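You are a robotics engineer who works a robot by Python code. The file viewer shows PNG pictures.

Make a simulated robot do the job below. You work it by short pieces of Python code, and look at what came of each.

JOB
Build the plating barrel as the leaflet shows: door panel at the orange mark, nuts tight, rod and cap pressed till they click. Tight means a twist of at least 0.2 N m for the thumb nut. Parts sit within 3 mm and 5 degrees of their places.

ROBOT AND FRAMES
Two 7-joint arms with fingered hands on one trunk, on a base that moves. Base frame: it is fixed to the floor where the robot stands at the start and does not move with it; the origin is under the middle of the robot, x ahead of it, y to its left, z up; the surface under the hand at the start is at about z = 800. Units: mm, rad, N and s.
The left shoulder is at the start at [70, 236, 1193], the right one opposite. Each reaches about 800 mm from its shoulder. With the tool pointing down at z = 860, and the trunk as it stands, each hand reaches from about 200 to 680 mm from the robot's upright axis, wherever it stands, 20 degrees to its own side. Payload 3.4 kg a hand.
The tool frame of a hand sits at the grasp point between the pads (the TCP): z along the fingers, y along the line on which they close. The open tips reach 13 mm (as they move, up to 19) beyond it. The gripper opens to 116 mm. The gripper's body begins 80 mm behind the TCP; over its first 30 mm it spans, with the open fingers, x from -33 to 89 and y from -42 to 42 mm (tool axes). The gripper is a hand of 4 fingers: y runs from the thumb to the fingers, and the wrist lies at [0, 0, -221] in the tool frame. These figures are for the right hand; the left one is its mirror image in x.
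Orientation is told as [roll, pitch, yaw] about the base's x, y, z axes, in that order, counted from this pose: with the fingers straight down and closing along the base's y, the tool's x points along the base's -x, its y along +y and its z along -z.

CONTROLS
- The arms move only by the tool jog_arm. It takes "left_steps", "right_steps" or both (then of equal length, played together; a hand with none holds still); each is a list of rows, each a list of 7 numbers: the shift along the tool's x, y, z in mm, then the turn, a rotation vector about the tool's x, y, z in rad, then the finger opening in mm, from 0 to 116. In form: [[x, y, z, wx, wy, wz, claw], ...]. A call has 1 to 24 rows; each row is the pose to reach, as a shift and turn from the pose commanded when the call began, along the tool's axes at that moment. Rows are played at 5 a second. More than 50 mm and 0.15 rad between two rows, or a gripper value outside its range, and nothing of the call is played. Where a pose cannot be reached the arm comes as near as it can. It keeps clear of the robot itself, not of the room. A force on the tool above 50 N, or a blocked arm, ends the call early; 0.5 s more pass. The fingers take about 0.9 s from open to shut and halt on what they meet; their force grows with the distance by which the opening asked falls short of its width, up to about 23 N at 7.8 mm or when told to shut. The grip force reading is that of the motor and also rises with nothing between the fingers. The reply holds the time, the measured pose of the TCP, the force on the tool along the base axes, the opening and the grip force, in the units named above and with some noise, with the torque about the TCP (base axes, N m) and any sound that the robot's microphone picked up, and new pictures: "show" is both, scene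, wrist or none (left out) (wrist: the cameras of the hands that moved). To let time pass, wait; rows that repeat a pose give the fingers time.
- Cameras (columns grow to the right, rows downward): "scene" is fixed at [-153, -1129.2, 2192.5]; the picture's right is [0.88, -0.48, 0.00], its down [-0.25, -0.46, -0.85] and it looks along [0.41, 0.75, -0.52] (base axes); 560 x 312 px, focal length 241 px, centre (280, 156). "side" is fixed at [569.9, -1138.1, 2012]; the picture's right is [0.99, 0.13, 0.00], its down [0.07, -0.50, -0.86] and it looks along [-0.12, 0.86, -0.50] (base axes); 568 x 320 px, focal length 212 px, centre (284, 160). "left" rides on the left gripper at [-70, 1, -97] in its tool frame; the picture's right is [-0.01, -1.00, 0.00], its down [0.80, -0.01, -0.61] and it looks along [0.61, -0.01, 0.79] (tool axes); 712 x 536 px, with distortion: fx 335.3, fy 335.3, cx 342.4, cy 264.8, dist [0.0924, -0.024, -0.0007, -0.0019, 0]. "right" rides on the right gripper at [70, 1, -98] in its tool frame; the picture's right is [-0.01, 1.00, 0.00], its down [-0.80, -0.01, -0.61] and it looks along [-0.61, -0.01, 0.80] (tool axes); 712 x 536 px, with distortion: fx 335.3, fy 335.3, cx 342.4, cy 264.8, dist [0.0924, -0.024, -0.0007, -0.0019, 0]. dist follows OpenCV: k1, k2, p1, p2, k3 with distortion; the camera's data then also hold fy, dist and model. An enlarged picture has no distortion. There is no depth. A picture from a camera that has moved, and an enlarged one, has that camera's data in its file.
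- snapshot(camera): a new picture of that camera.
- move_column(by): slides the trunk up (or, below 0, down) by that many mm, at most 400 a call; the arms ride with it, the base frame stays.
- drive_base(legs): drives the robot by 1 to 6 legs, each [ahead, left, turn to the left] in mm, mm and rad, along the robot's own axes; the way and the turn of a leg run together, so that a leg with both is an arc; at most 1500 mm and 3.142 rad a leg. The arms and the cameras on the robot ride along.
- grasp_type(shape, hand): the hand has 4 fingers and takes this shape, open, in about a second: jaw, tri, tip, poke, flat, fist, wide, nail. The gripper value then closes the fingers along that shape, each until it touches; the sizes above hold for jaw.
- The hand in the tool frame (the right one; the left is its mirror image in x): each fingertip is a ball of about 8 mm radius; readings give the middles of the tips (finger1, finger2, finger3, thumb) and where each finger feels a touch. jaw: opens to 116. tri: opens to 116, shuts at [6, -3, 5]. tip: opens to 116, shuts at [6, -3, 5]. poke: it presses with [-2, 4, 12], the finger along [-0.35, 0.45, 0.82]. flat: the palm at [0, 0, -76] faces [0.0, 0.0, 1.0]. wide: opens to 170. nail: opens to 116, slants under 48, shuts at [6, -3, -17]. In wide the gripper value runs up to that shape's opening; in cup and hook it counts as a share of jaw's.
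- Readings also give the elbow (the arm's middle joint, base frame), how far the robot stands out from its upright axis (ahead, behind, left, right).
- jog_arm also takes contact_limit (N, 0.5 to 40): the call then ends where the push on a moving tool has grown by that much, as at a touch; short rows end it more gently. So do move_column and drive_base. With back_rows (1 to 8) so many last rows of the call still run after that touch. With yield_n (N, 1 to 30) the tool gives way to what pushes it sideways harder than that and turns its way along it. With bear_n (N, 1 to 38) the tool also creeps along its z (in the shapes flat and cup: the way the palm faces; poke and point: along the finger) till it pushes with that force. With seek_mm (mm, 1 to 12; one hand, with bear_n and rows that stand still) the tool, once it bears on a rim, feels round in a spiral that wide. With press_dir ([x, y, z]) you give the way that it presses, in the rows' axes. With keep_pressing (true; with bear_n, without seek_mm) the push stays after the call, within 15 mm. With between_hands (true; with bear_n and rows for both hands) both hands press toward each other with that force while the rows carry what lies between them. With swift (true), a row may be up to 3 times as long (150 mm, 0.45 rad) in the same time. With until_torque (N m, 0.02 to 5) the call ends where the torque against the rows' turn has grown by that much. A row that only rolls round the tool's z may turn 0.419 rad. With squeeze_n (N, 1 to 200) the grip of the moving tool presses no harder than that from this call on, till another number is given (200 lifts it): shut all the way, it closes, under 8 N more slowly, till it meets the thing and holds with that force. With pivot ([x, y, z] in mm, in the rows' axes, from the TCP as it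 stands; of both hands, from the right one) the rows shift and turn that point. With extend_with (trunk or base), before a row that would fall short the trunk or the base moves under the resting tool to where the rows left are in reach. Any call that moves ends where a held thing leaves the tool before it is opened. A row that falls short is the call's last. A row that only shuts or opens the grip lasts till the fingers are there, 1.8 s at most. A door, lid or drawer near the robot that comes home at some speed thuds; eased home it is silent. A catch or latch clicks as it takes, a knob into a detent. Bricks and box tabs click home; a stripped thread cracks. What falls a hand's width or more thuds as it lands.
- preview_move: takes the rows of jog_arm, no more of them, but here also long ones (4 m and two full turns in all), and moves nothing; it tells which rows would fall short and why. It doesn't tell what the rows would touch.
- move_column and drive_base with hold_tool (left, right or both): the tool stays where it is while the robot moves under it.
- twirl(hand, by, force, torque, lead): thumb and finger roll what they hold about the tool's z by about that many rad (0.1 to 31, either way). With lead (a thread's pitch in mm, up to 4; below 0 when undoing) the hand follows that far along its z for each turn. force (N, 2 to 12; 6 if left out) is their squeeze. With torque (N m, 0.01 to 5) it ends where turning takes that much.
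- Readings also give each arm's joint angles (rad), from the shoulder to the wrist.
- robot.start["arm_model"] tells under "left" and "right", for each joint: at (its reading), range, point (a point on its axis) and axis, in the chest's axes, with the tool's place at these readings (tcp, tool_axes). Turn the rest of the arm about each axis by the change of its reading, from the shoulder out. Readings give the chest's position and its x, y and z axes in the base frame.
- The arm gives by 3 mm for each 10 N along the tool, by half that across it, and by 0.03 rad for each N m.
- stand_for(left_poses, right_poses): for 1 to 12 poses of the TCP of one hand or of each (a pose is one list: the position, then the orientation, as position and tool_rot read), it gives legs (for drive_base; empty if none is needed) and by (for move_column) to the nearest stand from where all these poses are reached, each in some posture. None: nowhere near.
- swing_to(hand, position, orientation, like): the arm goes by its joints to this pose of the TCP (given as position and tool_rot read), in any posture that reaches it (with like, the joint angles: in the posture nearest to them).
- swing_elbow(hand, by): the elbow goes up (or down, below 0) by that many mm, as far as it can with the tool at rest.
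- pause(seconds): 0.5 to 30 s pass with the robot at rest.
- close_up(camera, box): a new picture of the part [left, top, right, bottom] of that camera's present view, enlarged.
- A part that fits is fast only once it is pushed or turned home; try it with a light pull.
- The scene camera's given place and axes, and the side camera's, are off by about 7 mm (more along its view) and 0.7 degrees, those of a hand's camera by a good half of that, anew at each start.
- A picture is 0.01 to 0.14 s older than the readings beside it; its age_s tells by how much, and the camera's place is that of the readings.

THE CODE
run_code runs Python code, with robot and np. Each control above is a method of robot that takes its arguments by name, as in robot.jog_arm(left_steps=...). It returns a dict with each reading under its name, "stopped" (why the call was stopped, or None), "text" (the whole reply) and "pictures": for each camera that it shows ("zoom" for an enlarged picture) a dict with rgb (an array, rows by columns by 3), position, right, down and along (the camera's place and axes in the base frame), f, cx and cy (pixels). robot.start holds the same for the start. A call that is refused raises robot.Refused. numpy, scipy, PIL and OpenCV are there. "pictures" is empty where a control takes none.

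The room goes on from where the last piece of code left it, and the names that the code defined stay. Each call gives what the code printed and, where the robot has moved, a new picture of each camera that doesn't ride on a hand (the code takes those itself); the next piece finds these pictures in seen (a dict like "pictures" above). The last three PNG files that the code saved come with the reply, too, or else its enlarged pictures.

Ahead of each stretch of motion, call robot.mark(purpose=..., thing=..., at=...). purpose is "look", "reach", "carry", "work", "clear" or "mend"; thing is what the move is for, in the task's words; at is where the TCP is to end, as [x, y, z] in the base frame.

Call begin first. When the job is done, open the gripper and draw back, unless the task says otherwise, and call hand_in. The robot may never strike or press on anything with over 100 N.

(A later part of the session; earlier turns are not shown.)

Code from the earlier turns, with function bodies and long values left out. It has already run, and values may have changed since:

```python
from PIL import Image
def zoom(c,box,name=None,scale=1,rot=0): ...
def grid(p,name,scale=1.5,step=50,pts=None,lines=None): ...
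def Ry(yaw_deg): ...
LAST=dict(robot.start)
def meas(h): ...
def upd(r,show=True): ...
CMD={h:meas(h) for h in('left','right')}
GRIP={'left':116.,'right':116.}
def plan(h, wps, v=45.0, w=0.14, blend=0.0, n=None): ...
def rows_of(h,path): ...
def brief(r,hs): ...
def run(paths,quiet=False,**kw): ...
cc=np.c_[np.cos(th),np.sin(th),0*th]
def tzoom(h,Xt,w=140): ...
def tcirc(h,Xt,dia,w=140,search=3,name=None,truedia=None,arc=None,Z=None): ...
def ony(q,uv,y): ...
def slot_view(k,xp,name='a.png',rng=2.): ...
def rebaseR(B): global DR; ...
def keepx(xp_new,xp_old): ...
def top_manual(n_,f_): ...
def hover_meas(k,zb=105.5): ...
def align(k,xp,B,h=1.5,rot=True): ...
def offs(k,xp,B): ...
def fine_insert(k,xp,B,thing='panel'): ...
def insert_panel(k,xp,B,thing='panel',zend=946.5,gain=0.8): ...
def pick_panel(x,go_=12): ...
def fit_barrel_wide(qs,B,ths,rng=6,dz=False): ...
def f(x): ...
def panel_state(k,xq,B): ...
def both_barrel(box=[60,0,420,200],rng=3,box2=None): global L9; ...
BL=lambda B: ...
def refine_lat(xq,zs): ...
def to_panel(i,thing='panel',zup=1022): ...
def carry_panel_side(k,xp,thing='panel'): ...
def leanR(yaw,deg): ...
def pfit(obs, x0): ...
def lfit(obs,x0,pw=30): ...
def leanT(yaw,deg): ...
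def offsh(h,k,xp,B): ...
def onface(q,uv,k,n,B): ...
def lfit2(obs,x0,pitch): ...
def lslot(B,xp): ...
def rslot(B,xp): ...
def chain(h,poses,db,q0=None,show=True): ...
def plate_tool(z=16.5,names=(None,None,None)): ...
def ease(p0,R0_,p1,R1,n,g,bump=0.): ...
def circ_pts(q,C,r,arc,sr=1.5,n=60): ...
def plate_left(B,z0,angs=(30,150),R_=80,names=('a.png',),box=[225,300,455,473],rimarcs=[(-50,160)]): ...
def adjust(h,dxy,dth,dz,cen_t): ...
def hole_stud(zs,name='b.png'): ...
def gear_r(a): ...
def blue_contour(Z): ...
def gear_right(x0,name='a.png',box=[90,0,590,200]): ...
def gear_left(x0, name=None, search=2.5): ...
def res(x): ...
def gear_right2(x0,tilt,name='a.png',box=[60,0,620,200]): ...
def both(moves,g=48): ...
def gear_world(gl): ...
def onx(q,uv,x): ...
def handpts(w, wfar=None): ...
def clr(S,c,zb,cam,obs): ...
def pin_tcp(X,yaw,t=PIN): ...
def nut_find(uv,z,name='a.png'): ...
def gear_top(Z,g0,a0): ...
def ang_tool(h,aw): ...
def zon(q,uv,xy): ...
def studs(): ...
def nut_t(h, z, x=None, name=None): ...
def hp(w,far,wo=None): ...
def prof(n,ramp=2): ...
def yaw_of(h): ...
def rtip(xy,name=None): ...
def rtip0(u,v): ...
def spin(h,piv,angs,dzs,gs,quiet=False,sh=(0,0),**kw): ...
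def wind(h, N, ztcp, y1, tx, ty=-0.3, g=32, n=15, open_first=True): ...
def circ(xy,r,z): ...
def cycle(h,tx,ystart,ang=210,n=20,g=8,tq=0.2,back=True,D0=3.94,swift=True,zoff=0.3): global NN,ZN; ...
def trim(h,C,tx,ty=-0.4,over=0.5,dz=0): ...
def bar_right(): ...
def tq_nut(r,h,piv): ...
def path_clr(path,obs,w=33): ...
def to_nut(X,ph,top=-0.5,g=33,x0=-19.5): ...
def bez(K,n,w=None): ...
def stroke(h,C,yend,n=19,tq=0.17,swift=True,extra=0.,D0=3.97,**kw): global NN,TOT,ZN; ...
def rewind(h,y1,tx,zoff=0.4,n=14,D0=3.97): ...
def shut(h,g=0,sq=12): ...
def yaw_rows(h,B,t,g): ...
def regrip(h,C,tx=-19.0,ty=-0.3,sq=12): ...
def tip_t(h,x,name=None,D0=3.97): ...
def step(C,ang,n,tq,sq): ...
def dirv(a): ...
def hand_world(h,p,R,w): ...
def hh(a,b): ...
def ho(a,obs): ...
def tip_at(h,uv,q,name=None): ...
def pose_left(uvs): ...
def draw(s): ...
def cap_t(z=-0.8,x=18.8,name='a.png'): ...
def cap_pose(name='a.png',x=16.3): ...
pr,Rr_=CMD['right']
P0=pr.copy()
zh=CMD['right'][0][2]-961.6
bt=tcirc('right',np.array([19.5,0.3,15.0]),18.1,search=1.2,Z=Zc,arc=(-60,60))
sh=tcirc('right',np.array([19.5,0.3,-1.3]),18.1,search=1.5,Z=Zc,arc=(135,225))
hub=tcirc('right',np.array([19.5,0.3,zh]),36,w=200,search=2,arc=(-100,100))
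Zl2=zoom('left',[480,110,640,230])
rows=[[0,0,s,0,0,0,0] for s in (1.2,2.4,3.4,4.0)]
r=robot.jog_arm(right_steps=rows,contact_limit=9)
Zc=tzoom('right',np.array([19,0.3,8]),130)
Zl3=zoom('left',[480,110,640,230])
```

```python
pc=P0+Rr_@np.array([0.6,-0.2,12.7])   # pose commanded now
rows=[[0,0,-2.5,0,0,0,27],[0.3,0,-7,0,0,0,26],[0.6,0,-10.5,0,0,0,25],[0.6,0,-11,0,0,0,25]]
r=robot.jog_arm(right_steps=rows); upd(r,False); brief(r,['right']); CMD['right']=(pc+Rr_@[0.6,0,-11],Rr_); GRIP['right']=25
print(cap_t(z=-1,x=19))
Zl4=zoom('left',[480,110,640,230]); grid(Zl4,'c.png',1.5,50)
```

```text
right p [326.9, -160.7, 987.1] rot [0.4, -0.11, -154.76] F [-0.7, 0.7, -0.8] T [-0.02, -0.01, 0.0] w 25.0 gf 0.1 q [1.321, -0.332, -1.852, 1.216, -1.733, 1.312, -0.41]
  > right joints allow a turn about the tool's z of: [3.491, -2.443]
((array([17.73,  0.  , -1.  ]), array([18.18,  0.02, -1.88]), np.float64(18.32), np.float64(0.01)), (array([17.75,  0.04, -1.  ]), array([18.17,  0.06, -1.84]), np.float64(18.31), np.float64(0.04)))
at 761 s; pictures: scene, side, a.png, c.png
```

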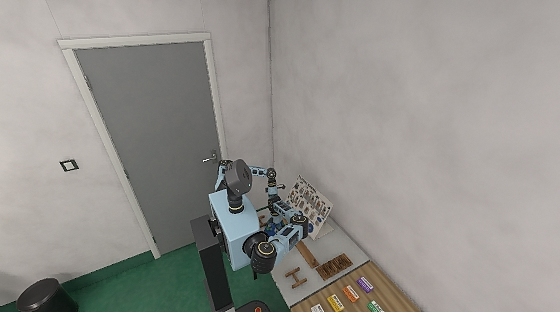

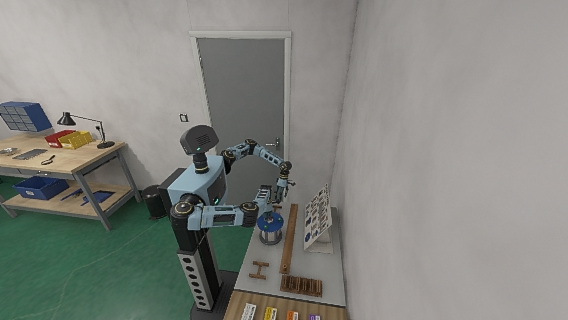

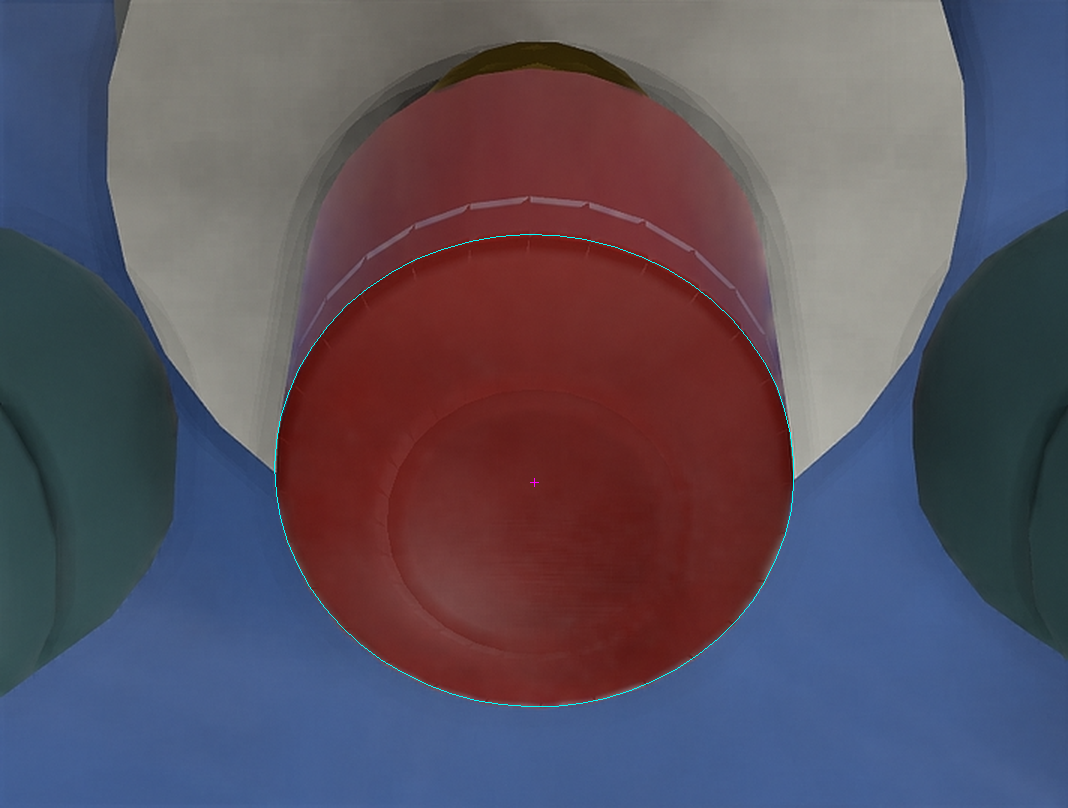

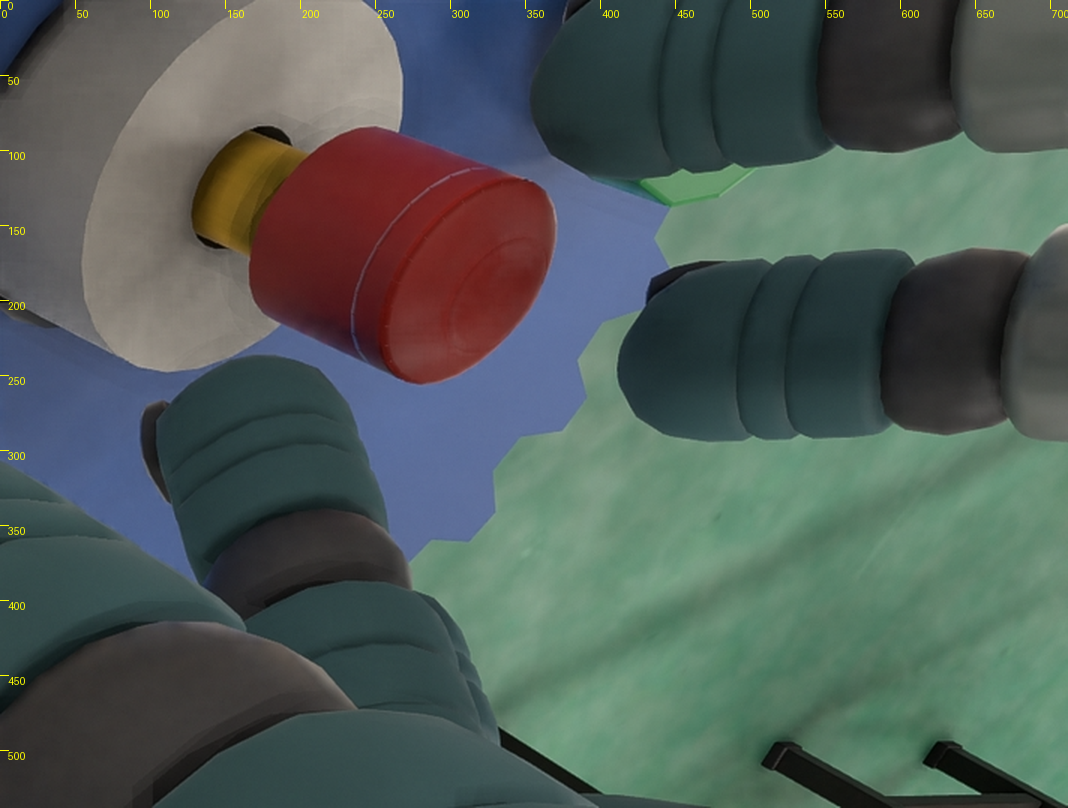

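```python
import inspect
print(CMD['right'],GRIP)
try:
    zoom('left',[480,110,640,230])
except Exception as e: print(e)
```

```text
(array([ 325.89, -160.62,  987.11]), array([[ 0.9 ,  0.43,  0.  ],
       [ 0.43, -0.9 , -0.01],
       [-0.  ,  0.01, -1.  ]])) {'left': 60, 'right': 25}
at 761 s; pictures: 1616_zoom.png
```

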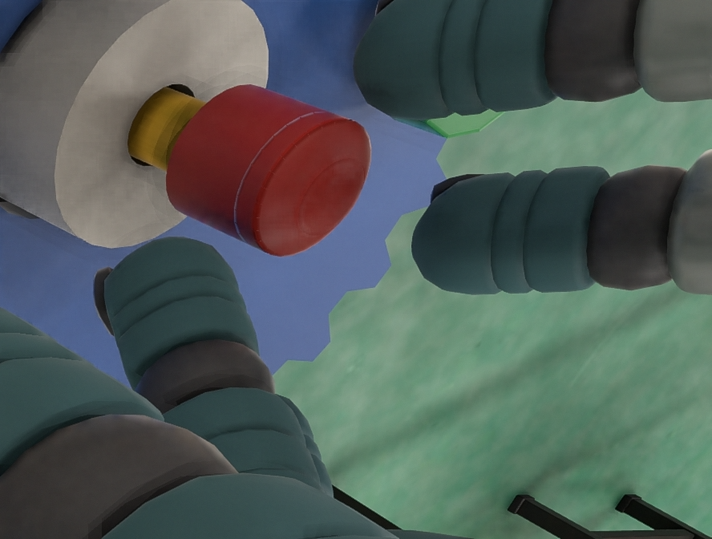

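```python
p,R=CMD['right']
robot.mark(purpose='work',thing='red cap (light pull check)',at=[float(p[0]),float(p[1]),float(p[2]+2)])
print({k:LAST[k] for k in ('right_position','right_ft_force','right_gripper_width')})
r=run({'right':[(p,R,0)]*6},squeeze_n=6)
print(r['right_fingertips'])
Z=zoom('left',[480,110,640,230],'a.png',1.5)
```

```text
{'right_position': [326.9, -160.7, 987.1], 'right_ft_force': [-0.7, 0.7, -0.8], 'right_gripper_width': 25.0}
right p [326.7, -160.8, 986.8] rot [0.4, -0.11, -154.76] F [0.9, -0.1, 0.2] T [-0.04, 0.01, 0.02] w 9.4 gf 5.8 q [1.319, -0.332, -1.852, 1.216, -1.733, 1.311, -0.41]
  > left_mean force: [-0.12, -0.24, 0.1]
  > right_mean force: [-0.18, -0.08, 0.33]
  > right_touch: [[19.2, 8.8, 5.0], -, -, [18.8, -8.6, 4.2]]
  > right joints allow a turn about the tool's z of: [3.491, -2.443]
[[18.3, 15.5, 5.3], [-19.0, 7.1, 4.4], [-18.5, -5.2, 3.8], [18.9, -14.8, 3.8]]
at 763 s; pictures: scene, side, a.png
```

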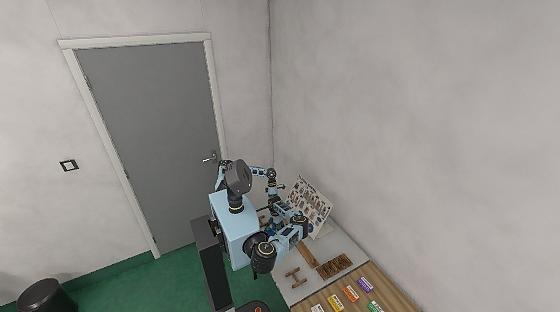

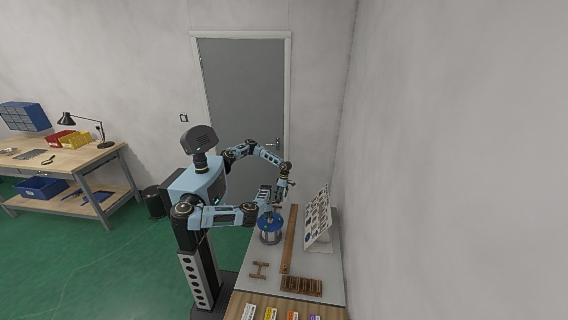

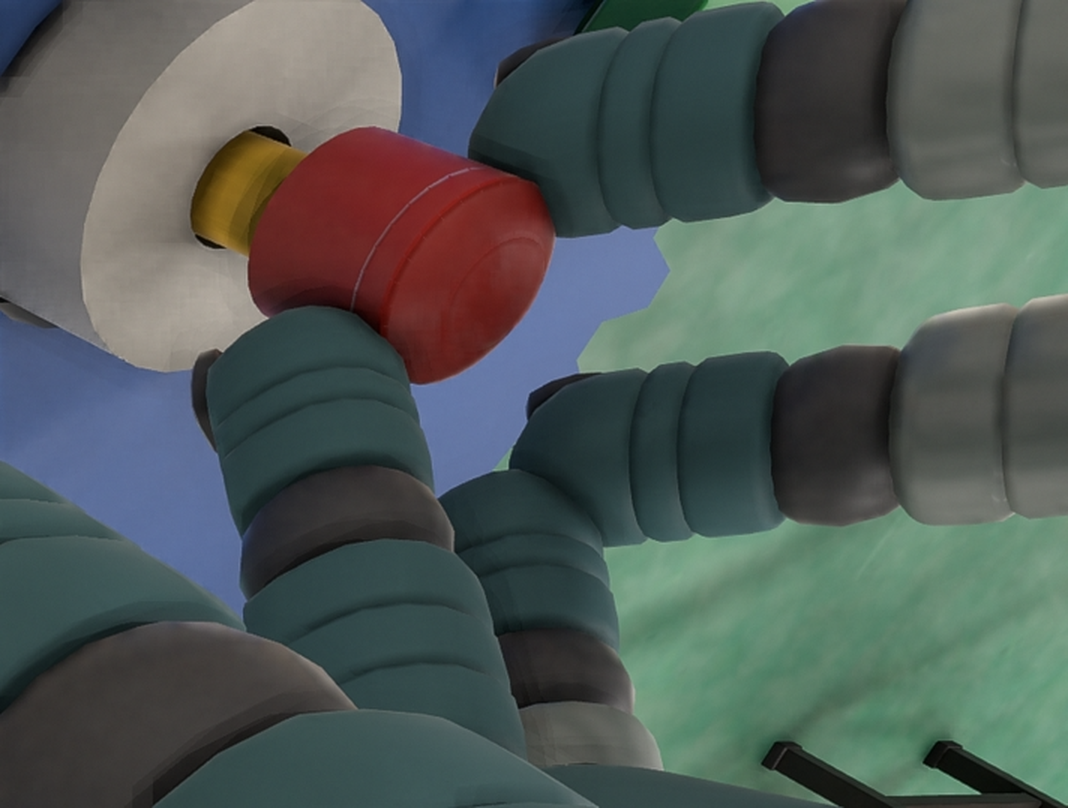

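```python
p,R=CMD['right']
for k in range(3):
    p=p+np.array([0,0,0.7])
    r=run({'right':[(p,R,0)]*3})
    import re
    m=re.search(r'right_mean force: (\[.*?\])',r['text']); F=eval(m.group(1))
    if F[2]<-2.2 or 'pop' in r['text'] or r['stopped']: break
Z=zoom('left',[480,110,640,230],'a.png',1.5)
```

```text
right p [326.8, -160.4, 987.3] rot [0.34, -0.23, -154.76] F [-1.2, -1.0, -0.8] T [0.01, 0.05, -0.02] w 8.7 gf 6.4 q [1.321, -0.333, -1.85, 1.215, -1.731, 1.314, -0.41]
  > left_mean force: [-0.14, 0.32, -0.21]
  > right_mean force: [-0.31, -0.46, -0.24]
  > right_touch: [[18.2, 8.5, 4.5], -, -, [18.6, -8.7, 4.3]]
  > right joints allow a turn about the tool's z of: [3.491, -2.443]
right p [326.7, -160.6, 987.2] rot [0.29, -0.23, -154.64] F [-0.7, 0.5, -0.1] T [-0.01, 0.06, 0.0] w 8.7 gf 6.0 q [1.321, -0.332, -1.852, 1.216, -1.733, 1.312, -0.41]
  > left_mean force: [-0.11, 0.05, -0.01]
  > right_mean force: [-0.39, -0.44, 0.05]
  > right_touch: [[19.2, 8.5, 4.7], -, -, [19.6, -9.0, 4.0]]
  > right joints allow a turn about the tool's z of: [3.491, -2.443]
right p [326.7, -160.9, 987.6] rot [0.46, -0.29, -154.7] F [-0.6, 1.1, -2.5] T [-0.04, 0.06, 0.0] w 8.7 gf 5.9 q [1.323, -0.33, -1.85, 1.22, -1.731, 1.314, -0.41]
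  > left_mean force: [-0.22, 0.44, 0.19]
  > right_mean force: [-0.67, 0.79, -1.64]
  > right_touch: [[19.5, 9.2, 5.3], -, -, [19.2, -9.0, 4.0]]
  > right joints allow a turn about the tool's z of: [3.491, -2.443]
at 765 s; pictures: scene, side, a.png
```

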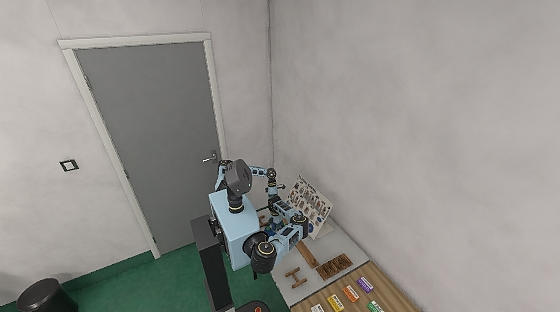

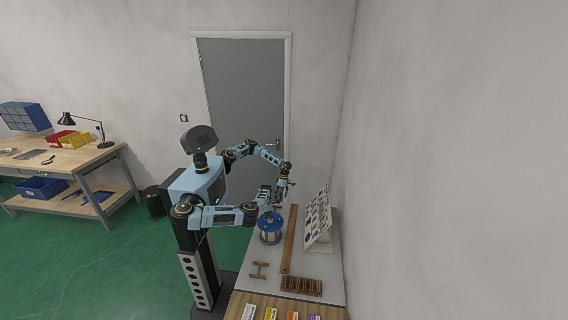

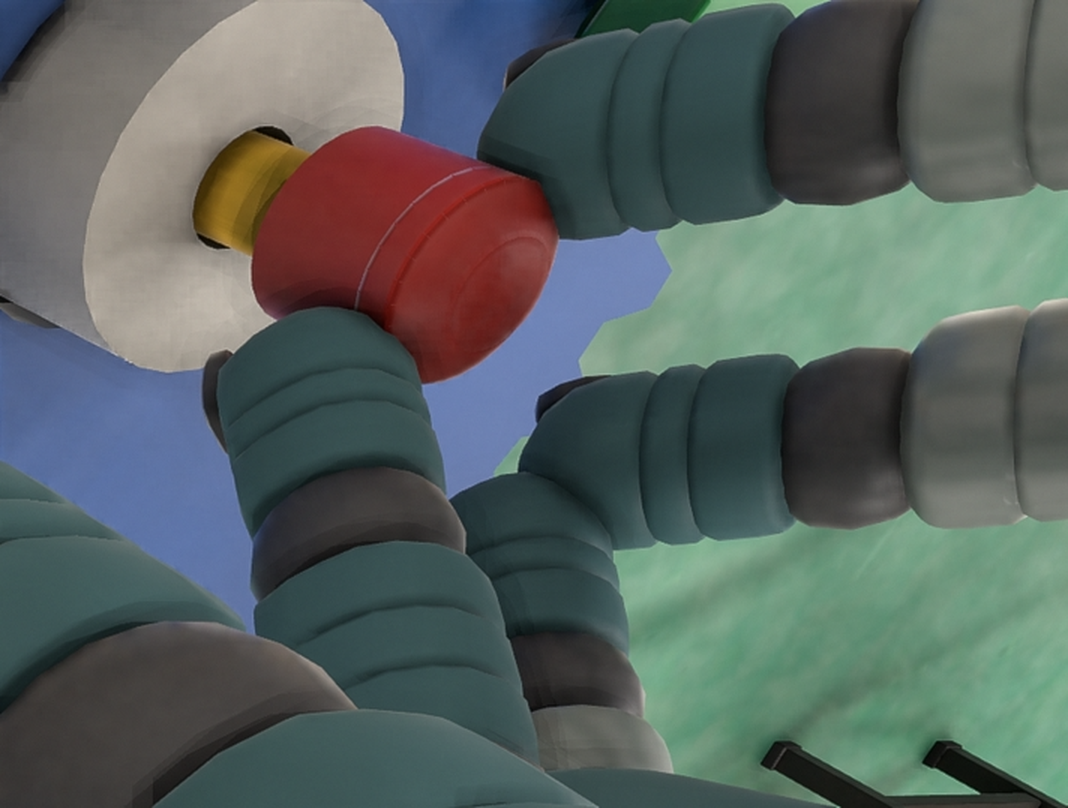

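```python
p,R=CMD['right']
p=p+np.array([0,0,0.7])
r=run({'right':[(p,R,0)]*3})
Z=zoom('left',[480,110,640,230],'a.png',1.5)
```

```text
right p [326.6, -162.0, 987.9] rot [0.46, -0.34, -154.7] F [-0.3, 1.0, -3.4] T [-0.01, 0.08, 0.02] w 8.7 gf 5.9 q [1.323, -0.328, -1.848, 1.223, -1.731, 1.316, -0.408]
  > left_mean force: [0.29, -0.01, 0.29]
  > right_mean force: [0.15, 1.16, -3.51]
  > right_touch: [[18.6, 8.9, 5.5], -, -, [19.2, -8.7, 4.7]]
  > right joints allow a turn about the tool's z of: [3.491, -2.443]
at 765 s; pictures: scene, side, a.png
```

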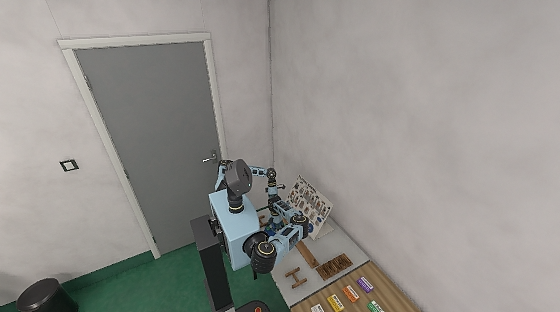

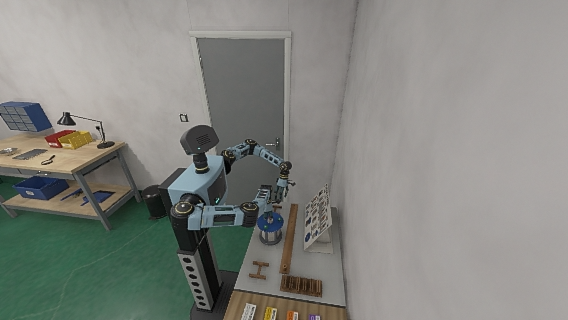

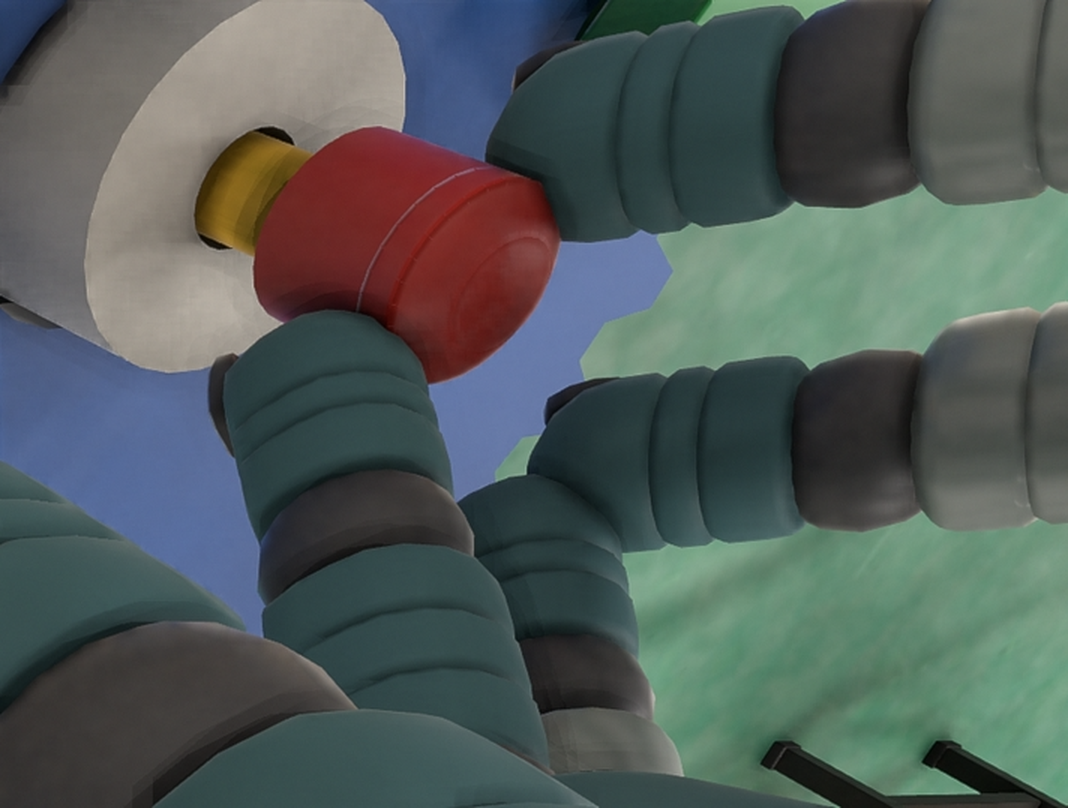

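```python
p,R=CMD['right']
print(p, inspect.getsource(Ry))
print({k:LAST[k] for k in LAST if 'elbow' in k or 'joint' in k or 'chest' in k or 'stands' in k})
GRIP_save=GRIP['right']; GRIP['right']=30
path=plan('right',[(p+[0,0,35],None,32,18),(p+[0,-30,75],None,45,30),([345,-300,1075],Ry(160),60,40)],blend=0.8)
GRIP['right']=GRIP_save
print(len(path))
pr=robot.preview_move(right_steps=rows_of('right',path))
print(pr['text'])
```

```text
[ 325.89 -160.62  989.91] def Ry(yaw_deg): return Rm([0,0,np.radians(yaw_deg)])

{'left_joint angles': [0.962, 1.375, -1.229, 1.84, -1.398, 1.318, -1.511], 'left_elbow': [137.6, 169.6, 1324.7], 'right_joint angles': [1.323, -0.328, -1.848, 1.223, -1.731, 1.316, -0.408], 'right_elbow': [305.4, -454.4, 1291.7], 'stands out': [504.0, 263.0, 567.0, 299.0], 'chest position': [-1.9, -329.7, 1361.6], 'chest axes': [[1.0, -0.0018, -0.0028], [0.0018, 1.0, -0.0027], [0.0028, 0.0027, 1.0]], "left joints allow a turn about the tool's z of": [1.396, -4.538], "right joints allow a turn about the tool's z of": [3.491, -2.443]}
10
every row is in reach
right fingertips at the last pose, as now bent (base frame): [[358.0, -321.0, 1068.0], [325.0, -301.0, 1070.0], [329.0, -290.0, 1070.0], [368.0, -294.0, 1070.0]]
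at 765 s; pictures: scene, side
```

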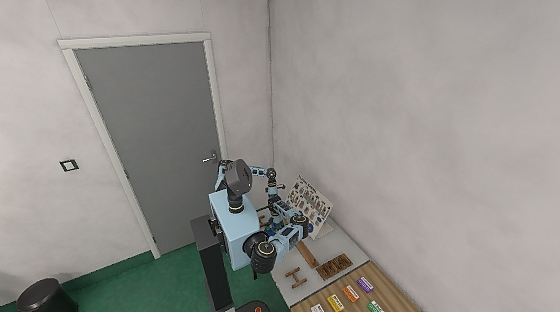

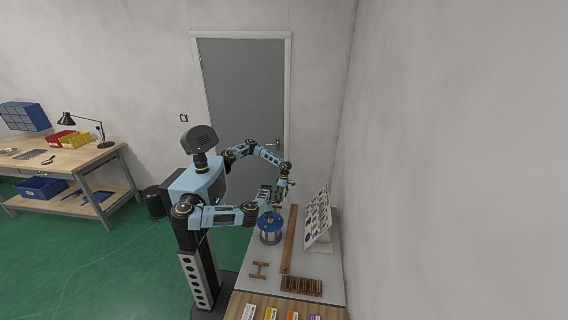

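```python
Lw=hand_world('left',*CMD['left'],60)
cl=[round(hh(Lw,hand_world('right',q[0],q[1],q[2])),1) for q in [(p,R,30)]+path]
print(cl)
if min(cl)>15:
    robot.mark(purpose='clear',thing='red cap',at=[345,-300,1075])
    r=run({'right':[(p,R,30)]*2+path},contact_limit=None) if False else run({'right':[(p,R,30)]*2+path})
    Z=zoom('left',[480,110,640,230],'a.png',1.5)
    P=robot.snapshot(camera='left')['pictures']['left']; Image.fromarray(P['rgb']).save('b.png')
    P=robot.snapshot(camera='right')['pictures']['right']; Image.fromarray(P['rgb']).save('c.png')
```

```text
[np.float64(38.5), np.float64(38.6), np.float64(44.2), np.float64(57.3), np.float64(67.3), np.float64(79.2), np.float64(94.2), np.float64(107.2), np.float64(123.2), np.float64(141.8), np.float64(155.6)]
right p [346.0, -300.4, 1072.8] rot [-0.29, -0.06, 159.74] F [0.1, -0.5, 0.1] T [0.0, -0.03, 0.04] w 60.2 gf 0.1 q [1.504, 0.234, -1.714, 1.868, -1.682, 1.431, 0.426]
  > right joints allow a turn about the tool's z of: [2.618, -3.316]
at 769 s; pictures: scene, side, a.png, b.png, c.png
```

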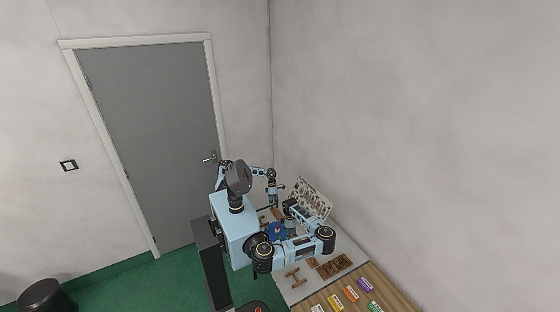

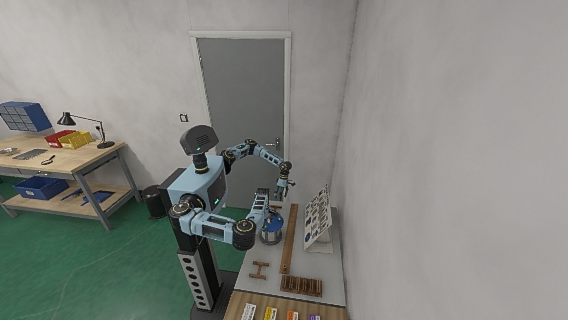

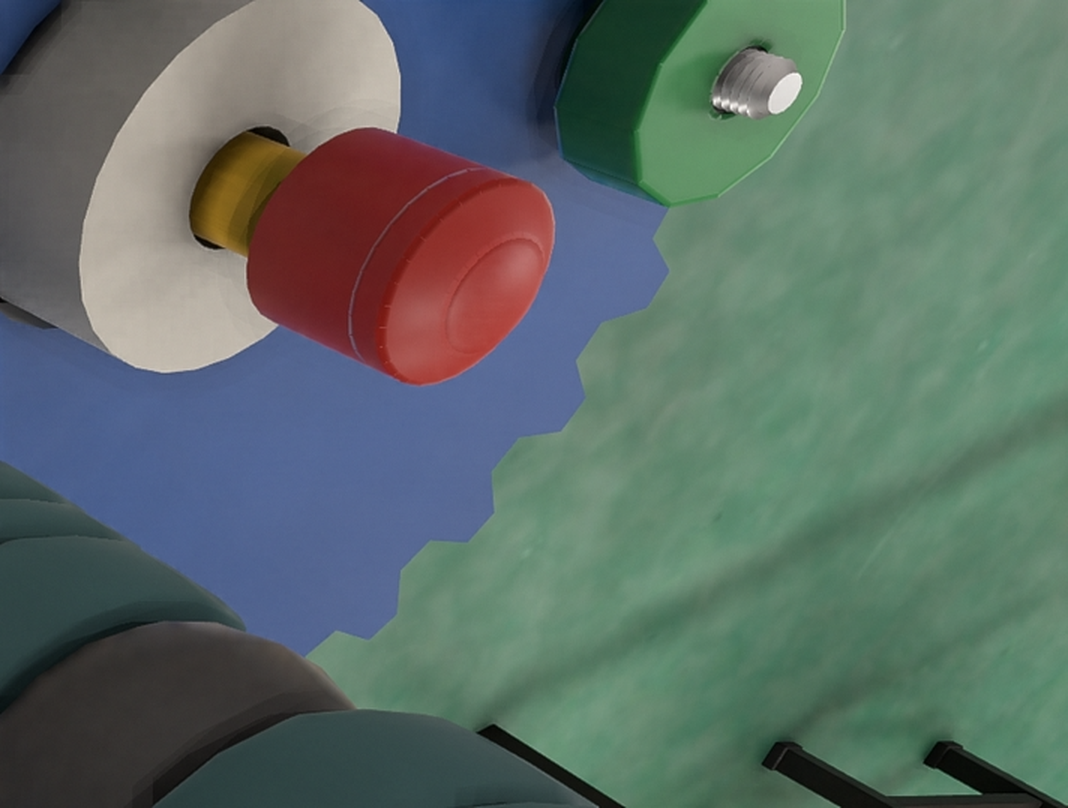

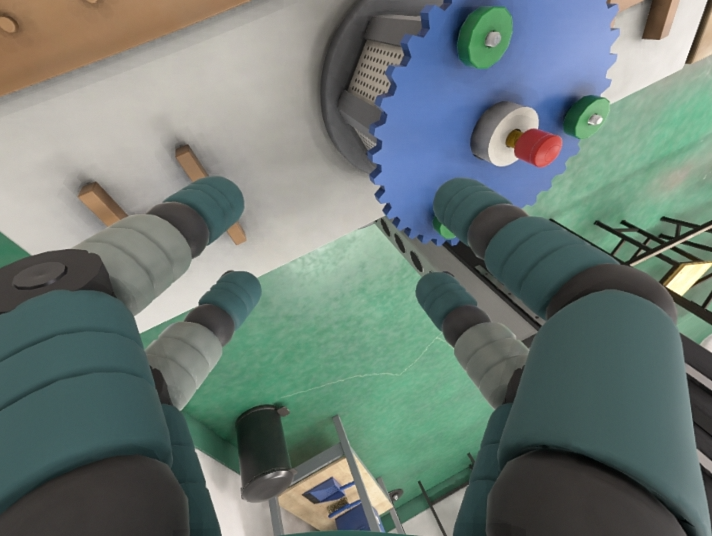

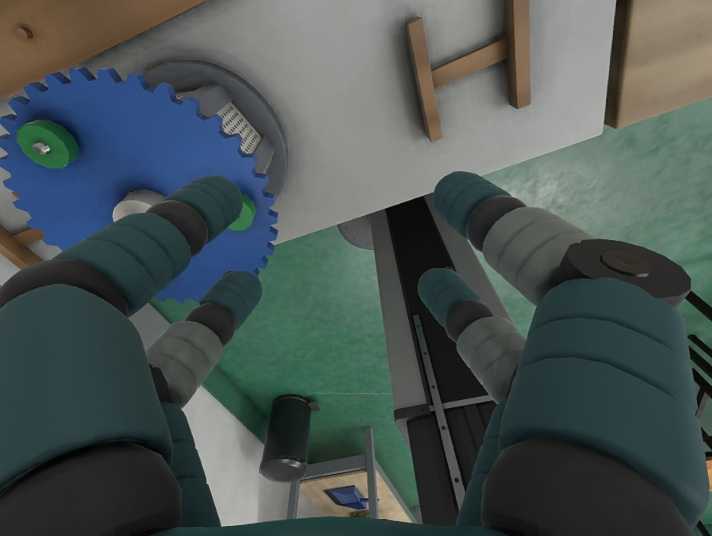

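```python
Z=zoom('side',[235,195,315,255],'a.png',1.6)
Z=zoom('scene',[240,195,330,262],'b.png',1.6)
Z=zoom('side',[225,175,365,310],'c.png',1.6)
```

```text
at 769 s; pictures: a.png, b.png, c.png
```

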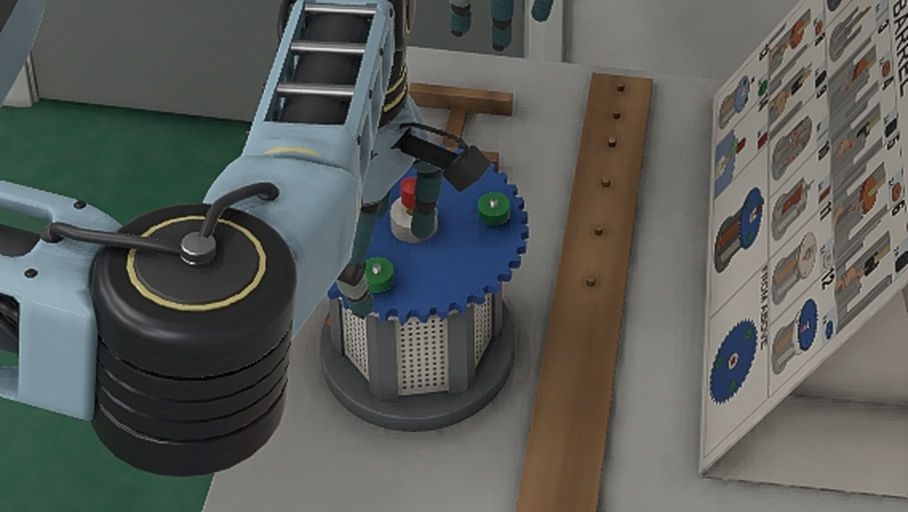

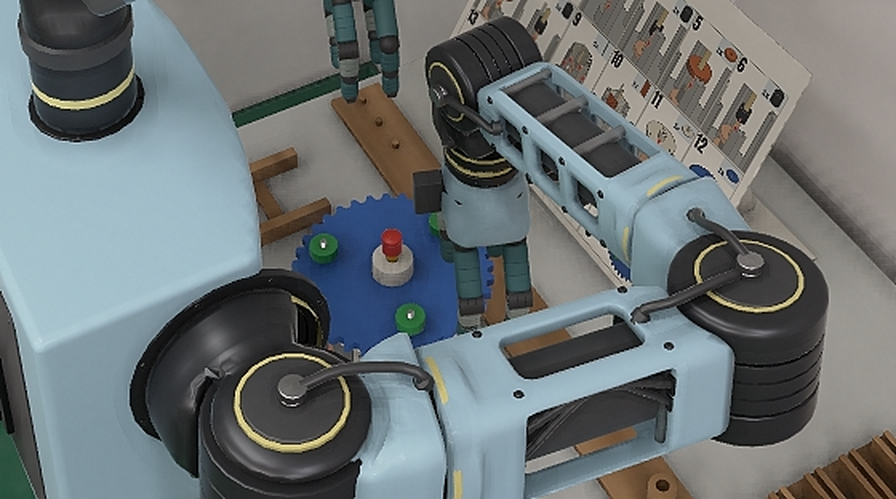

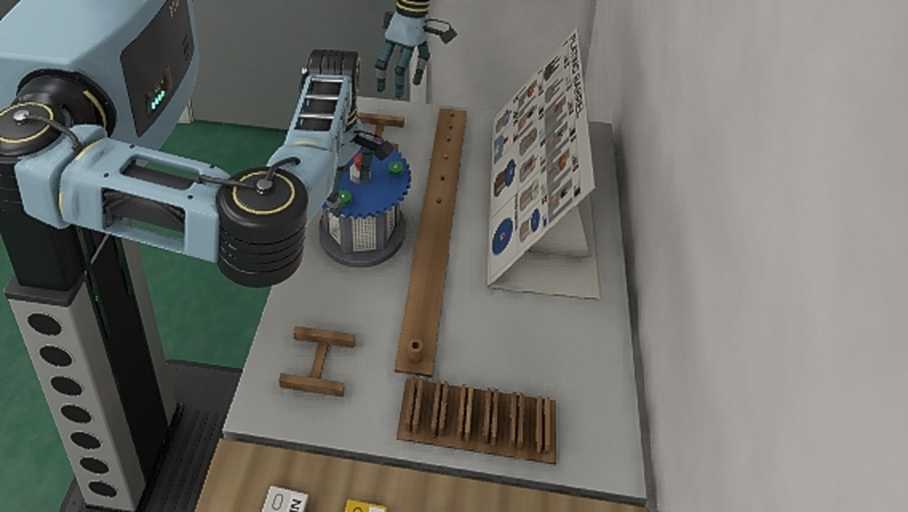

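Request:
hand_in()

```text
Handed in.
```

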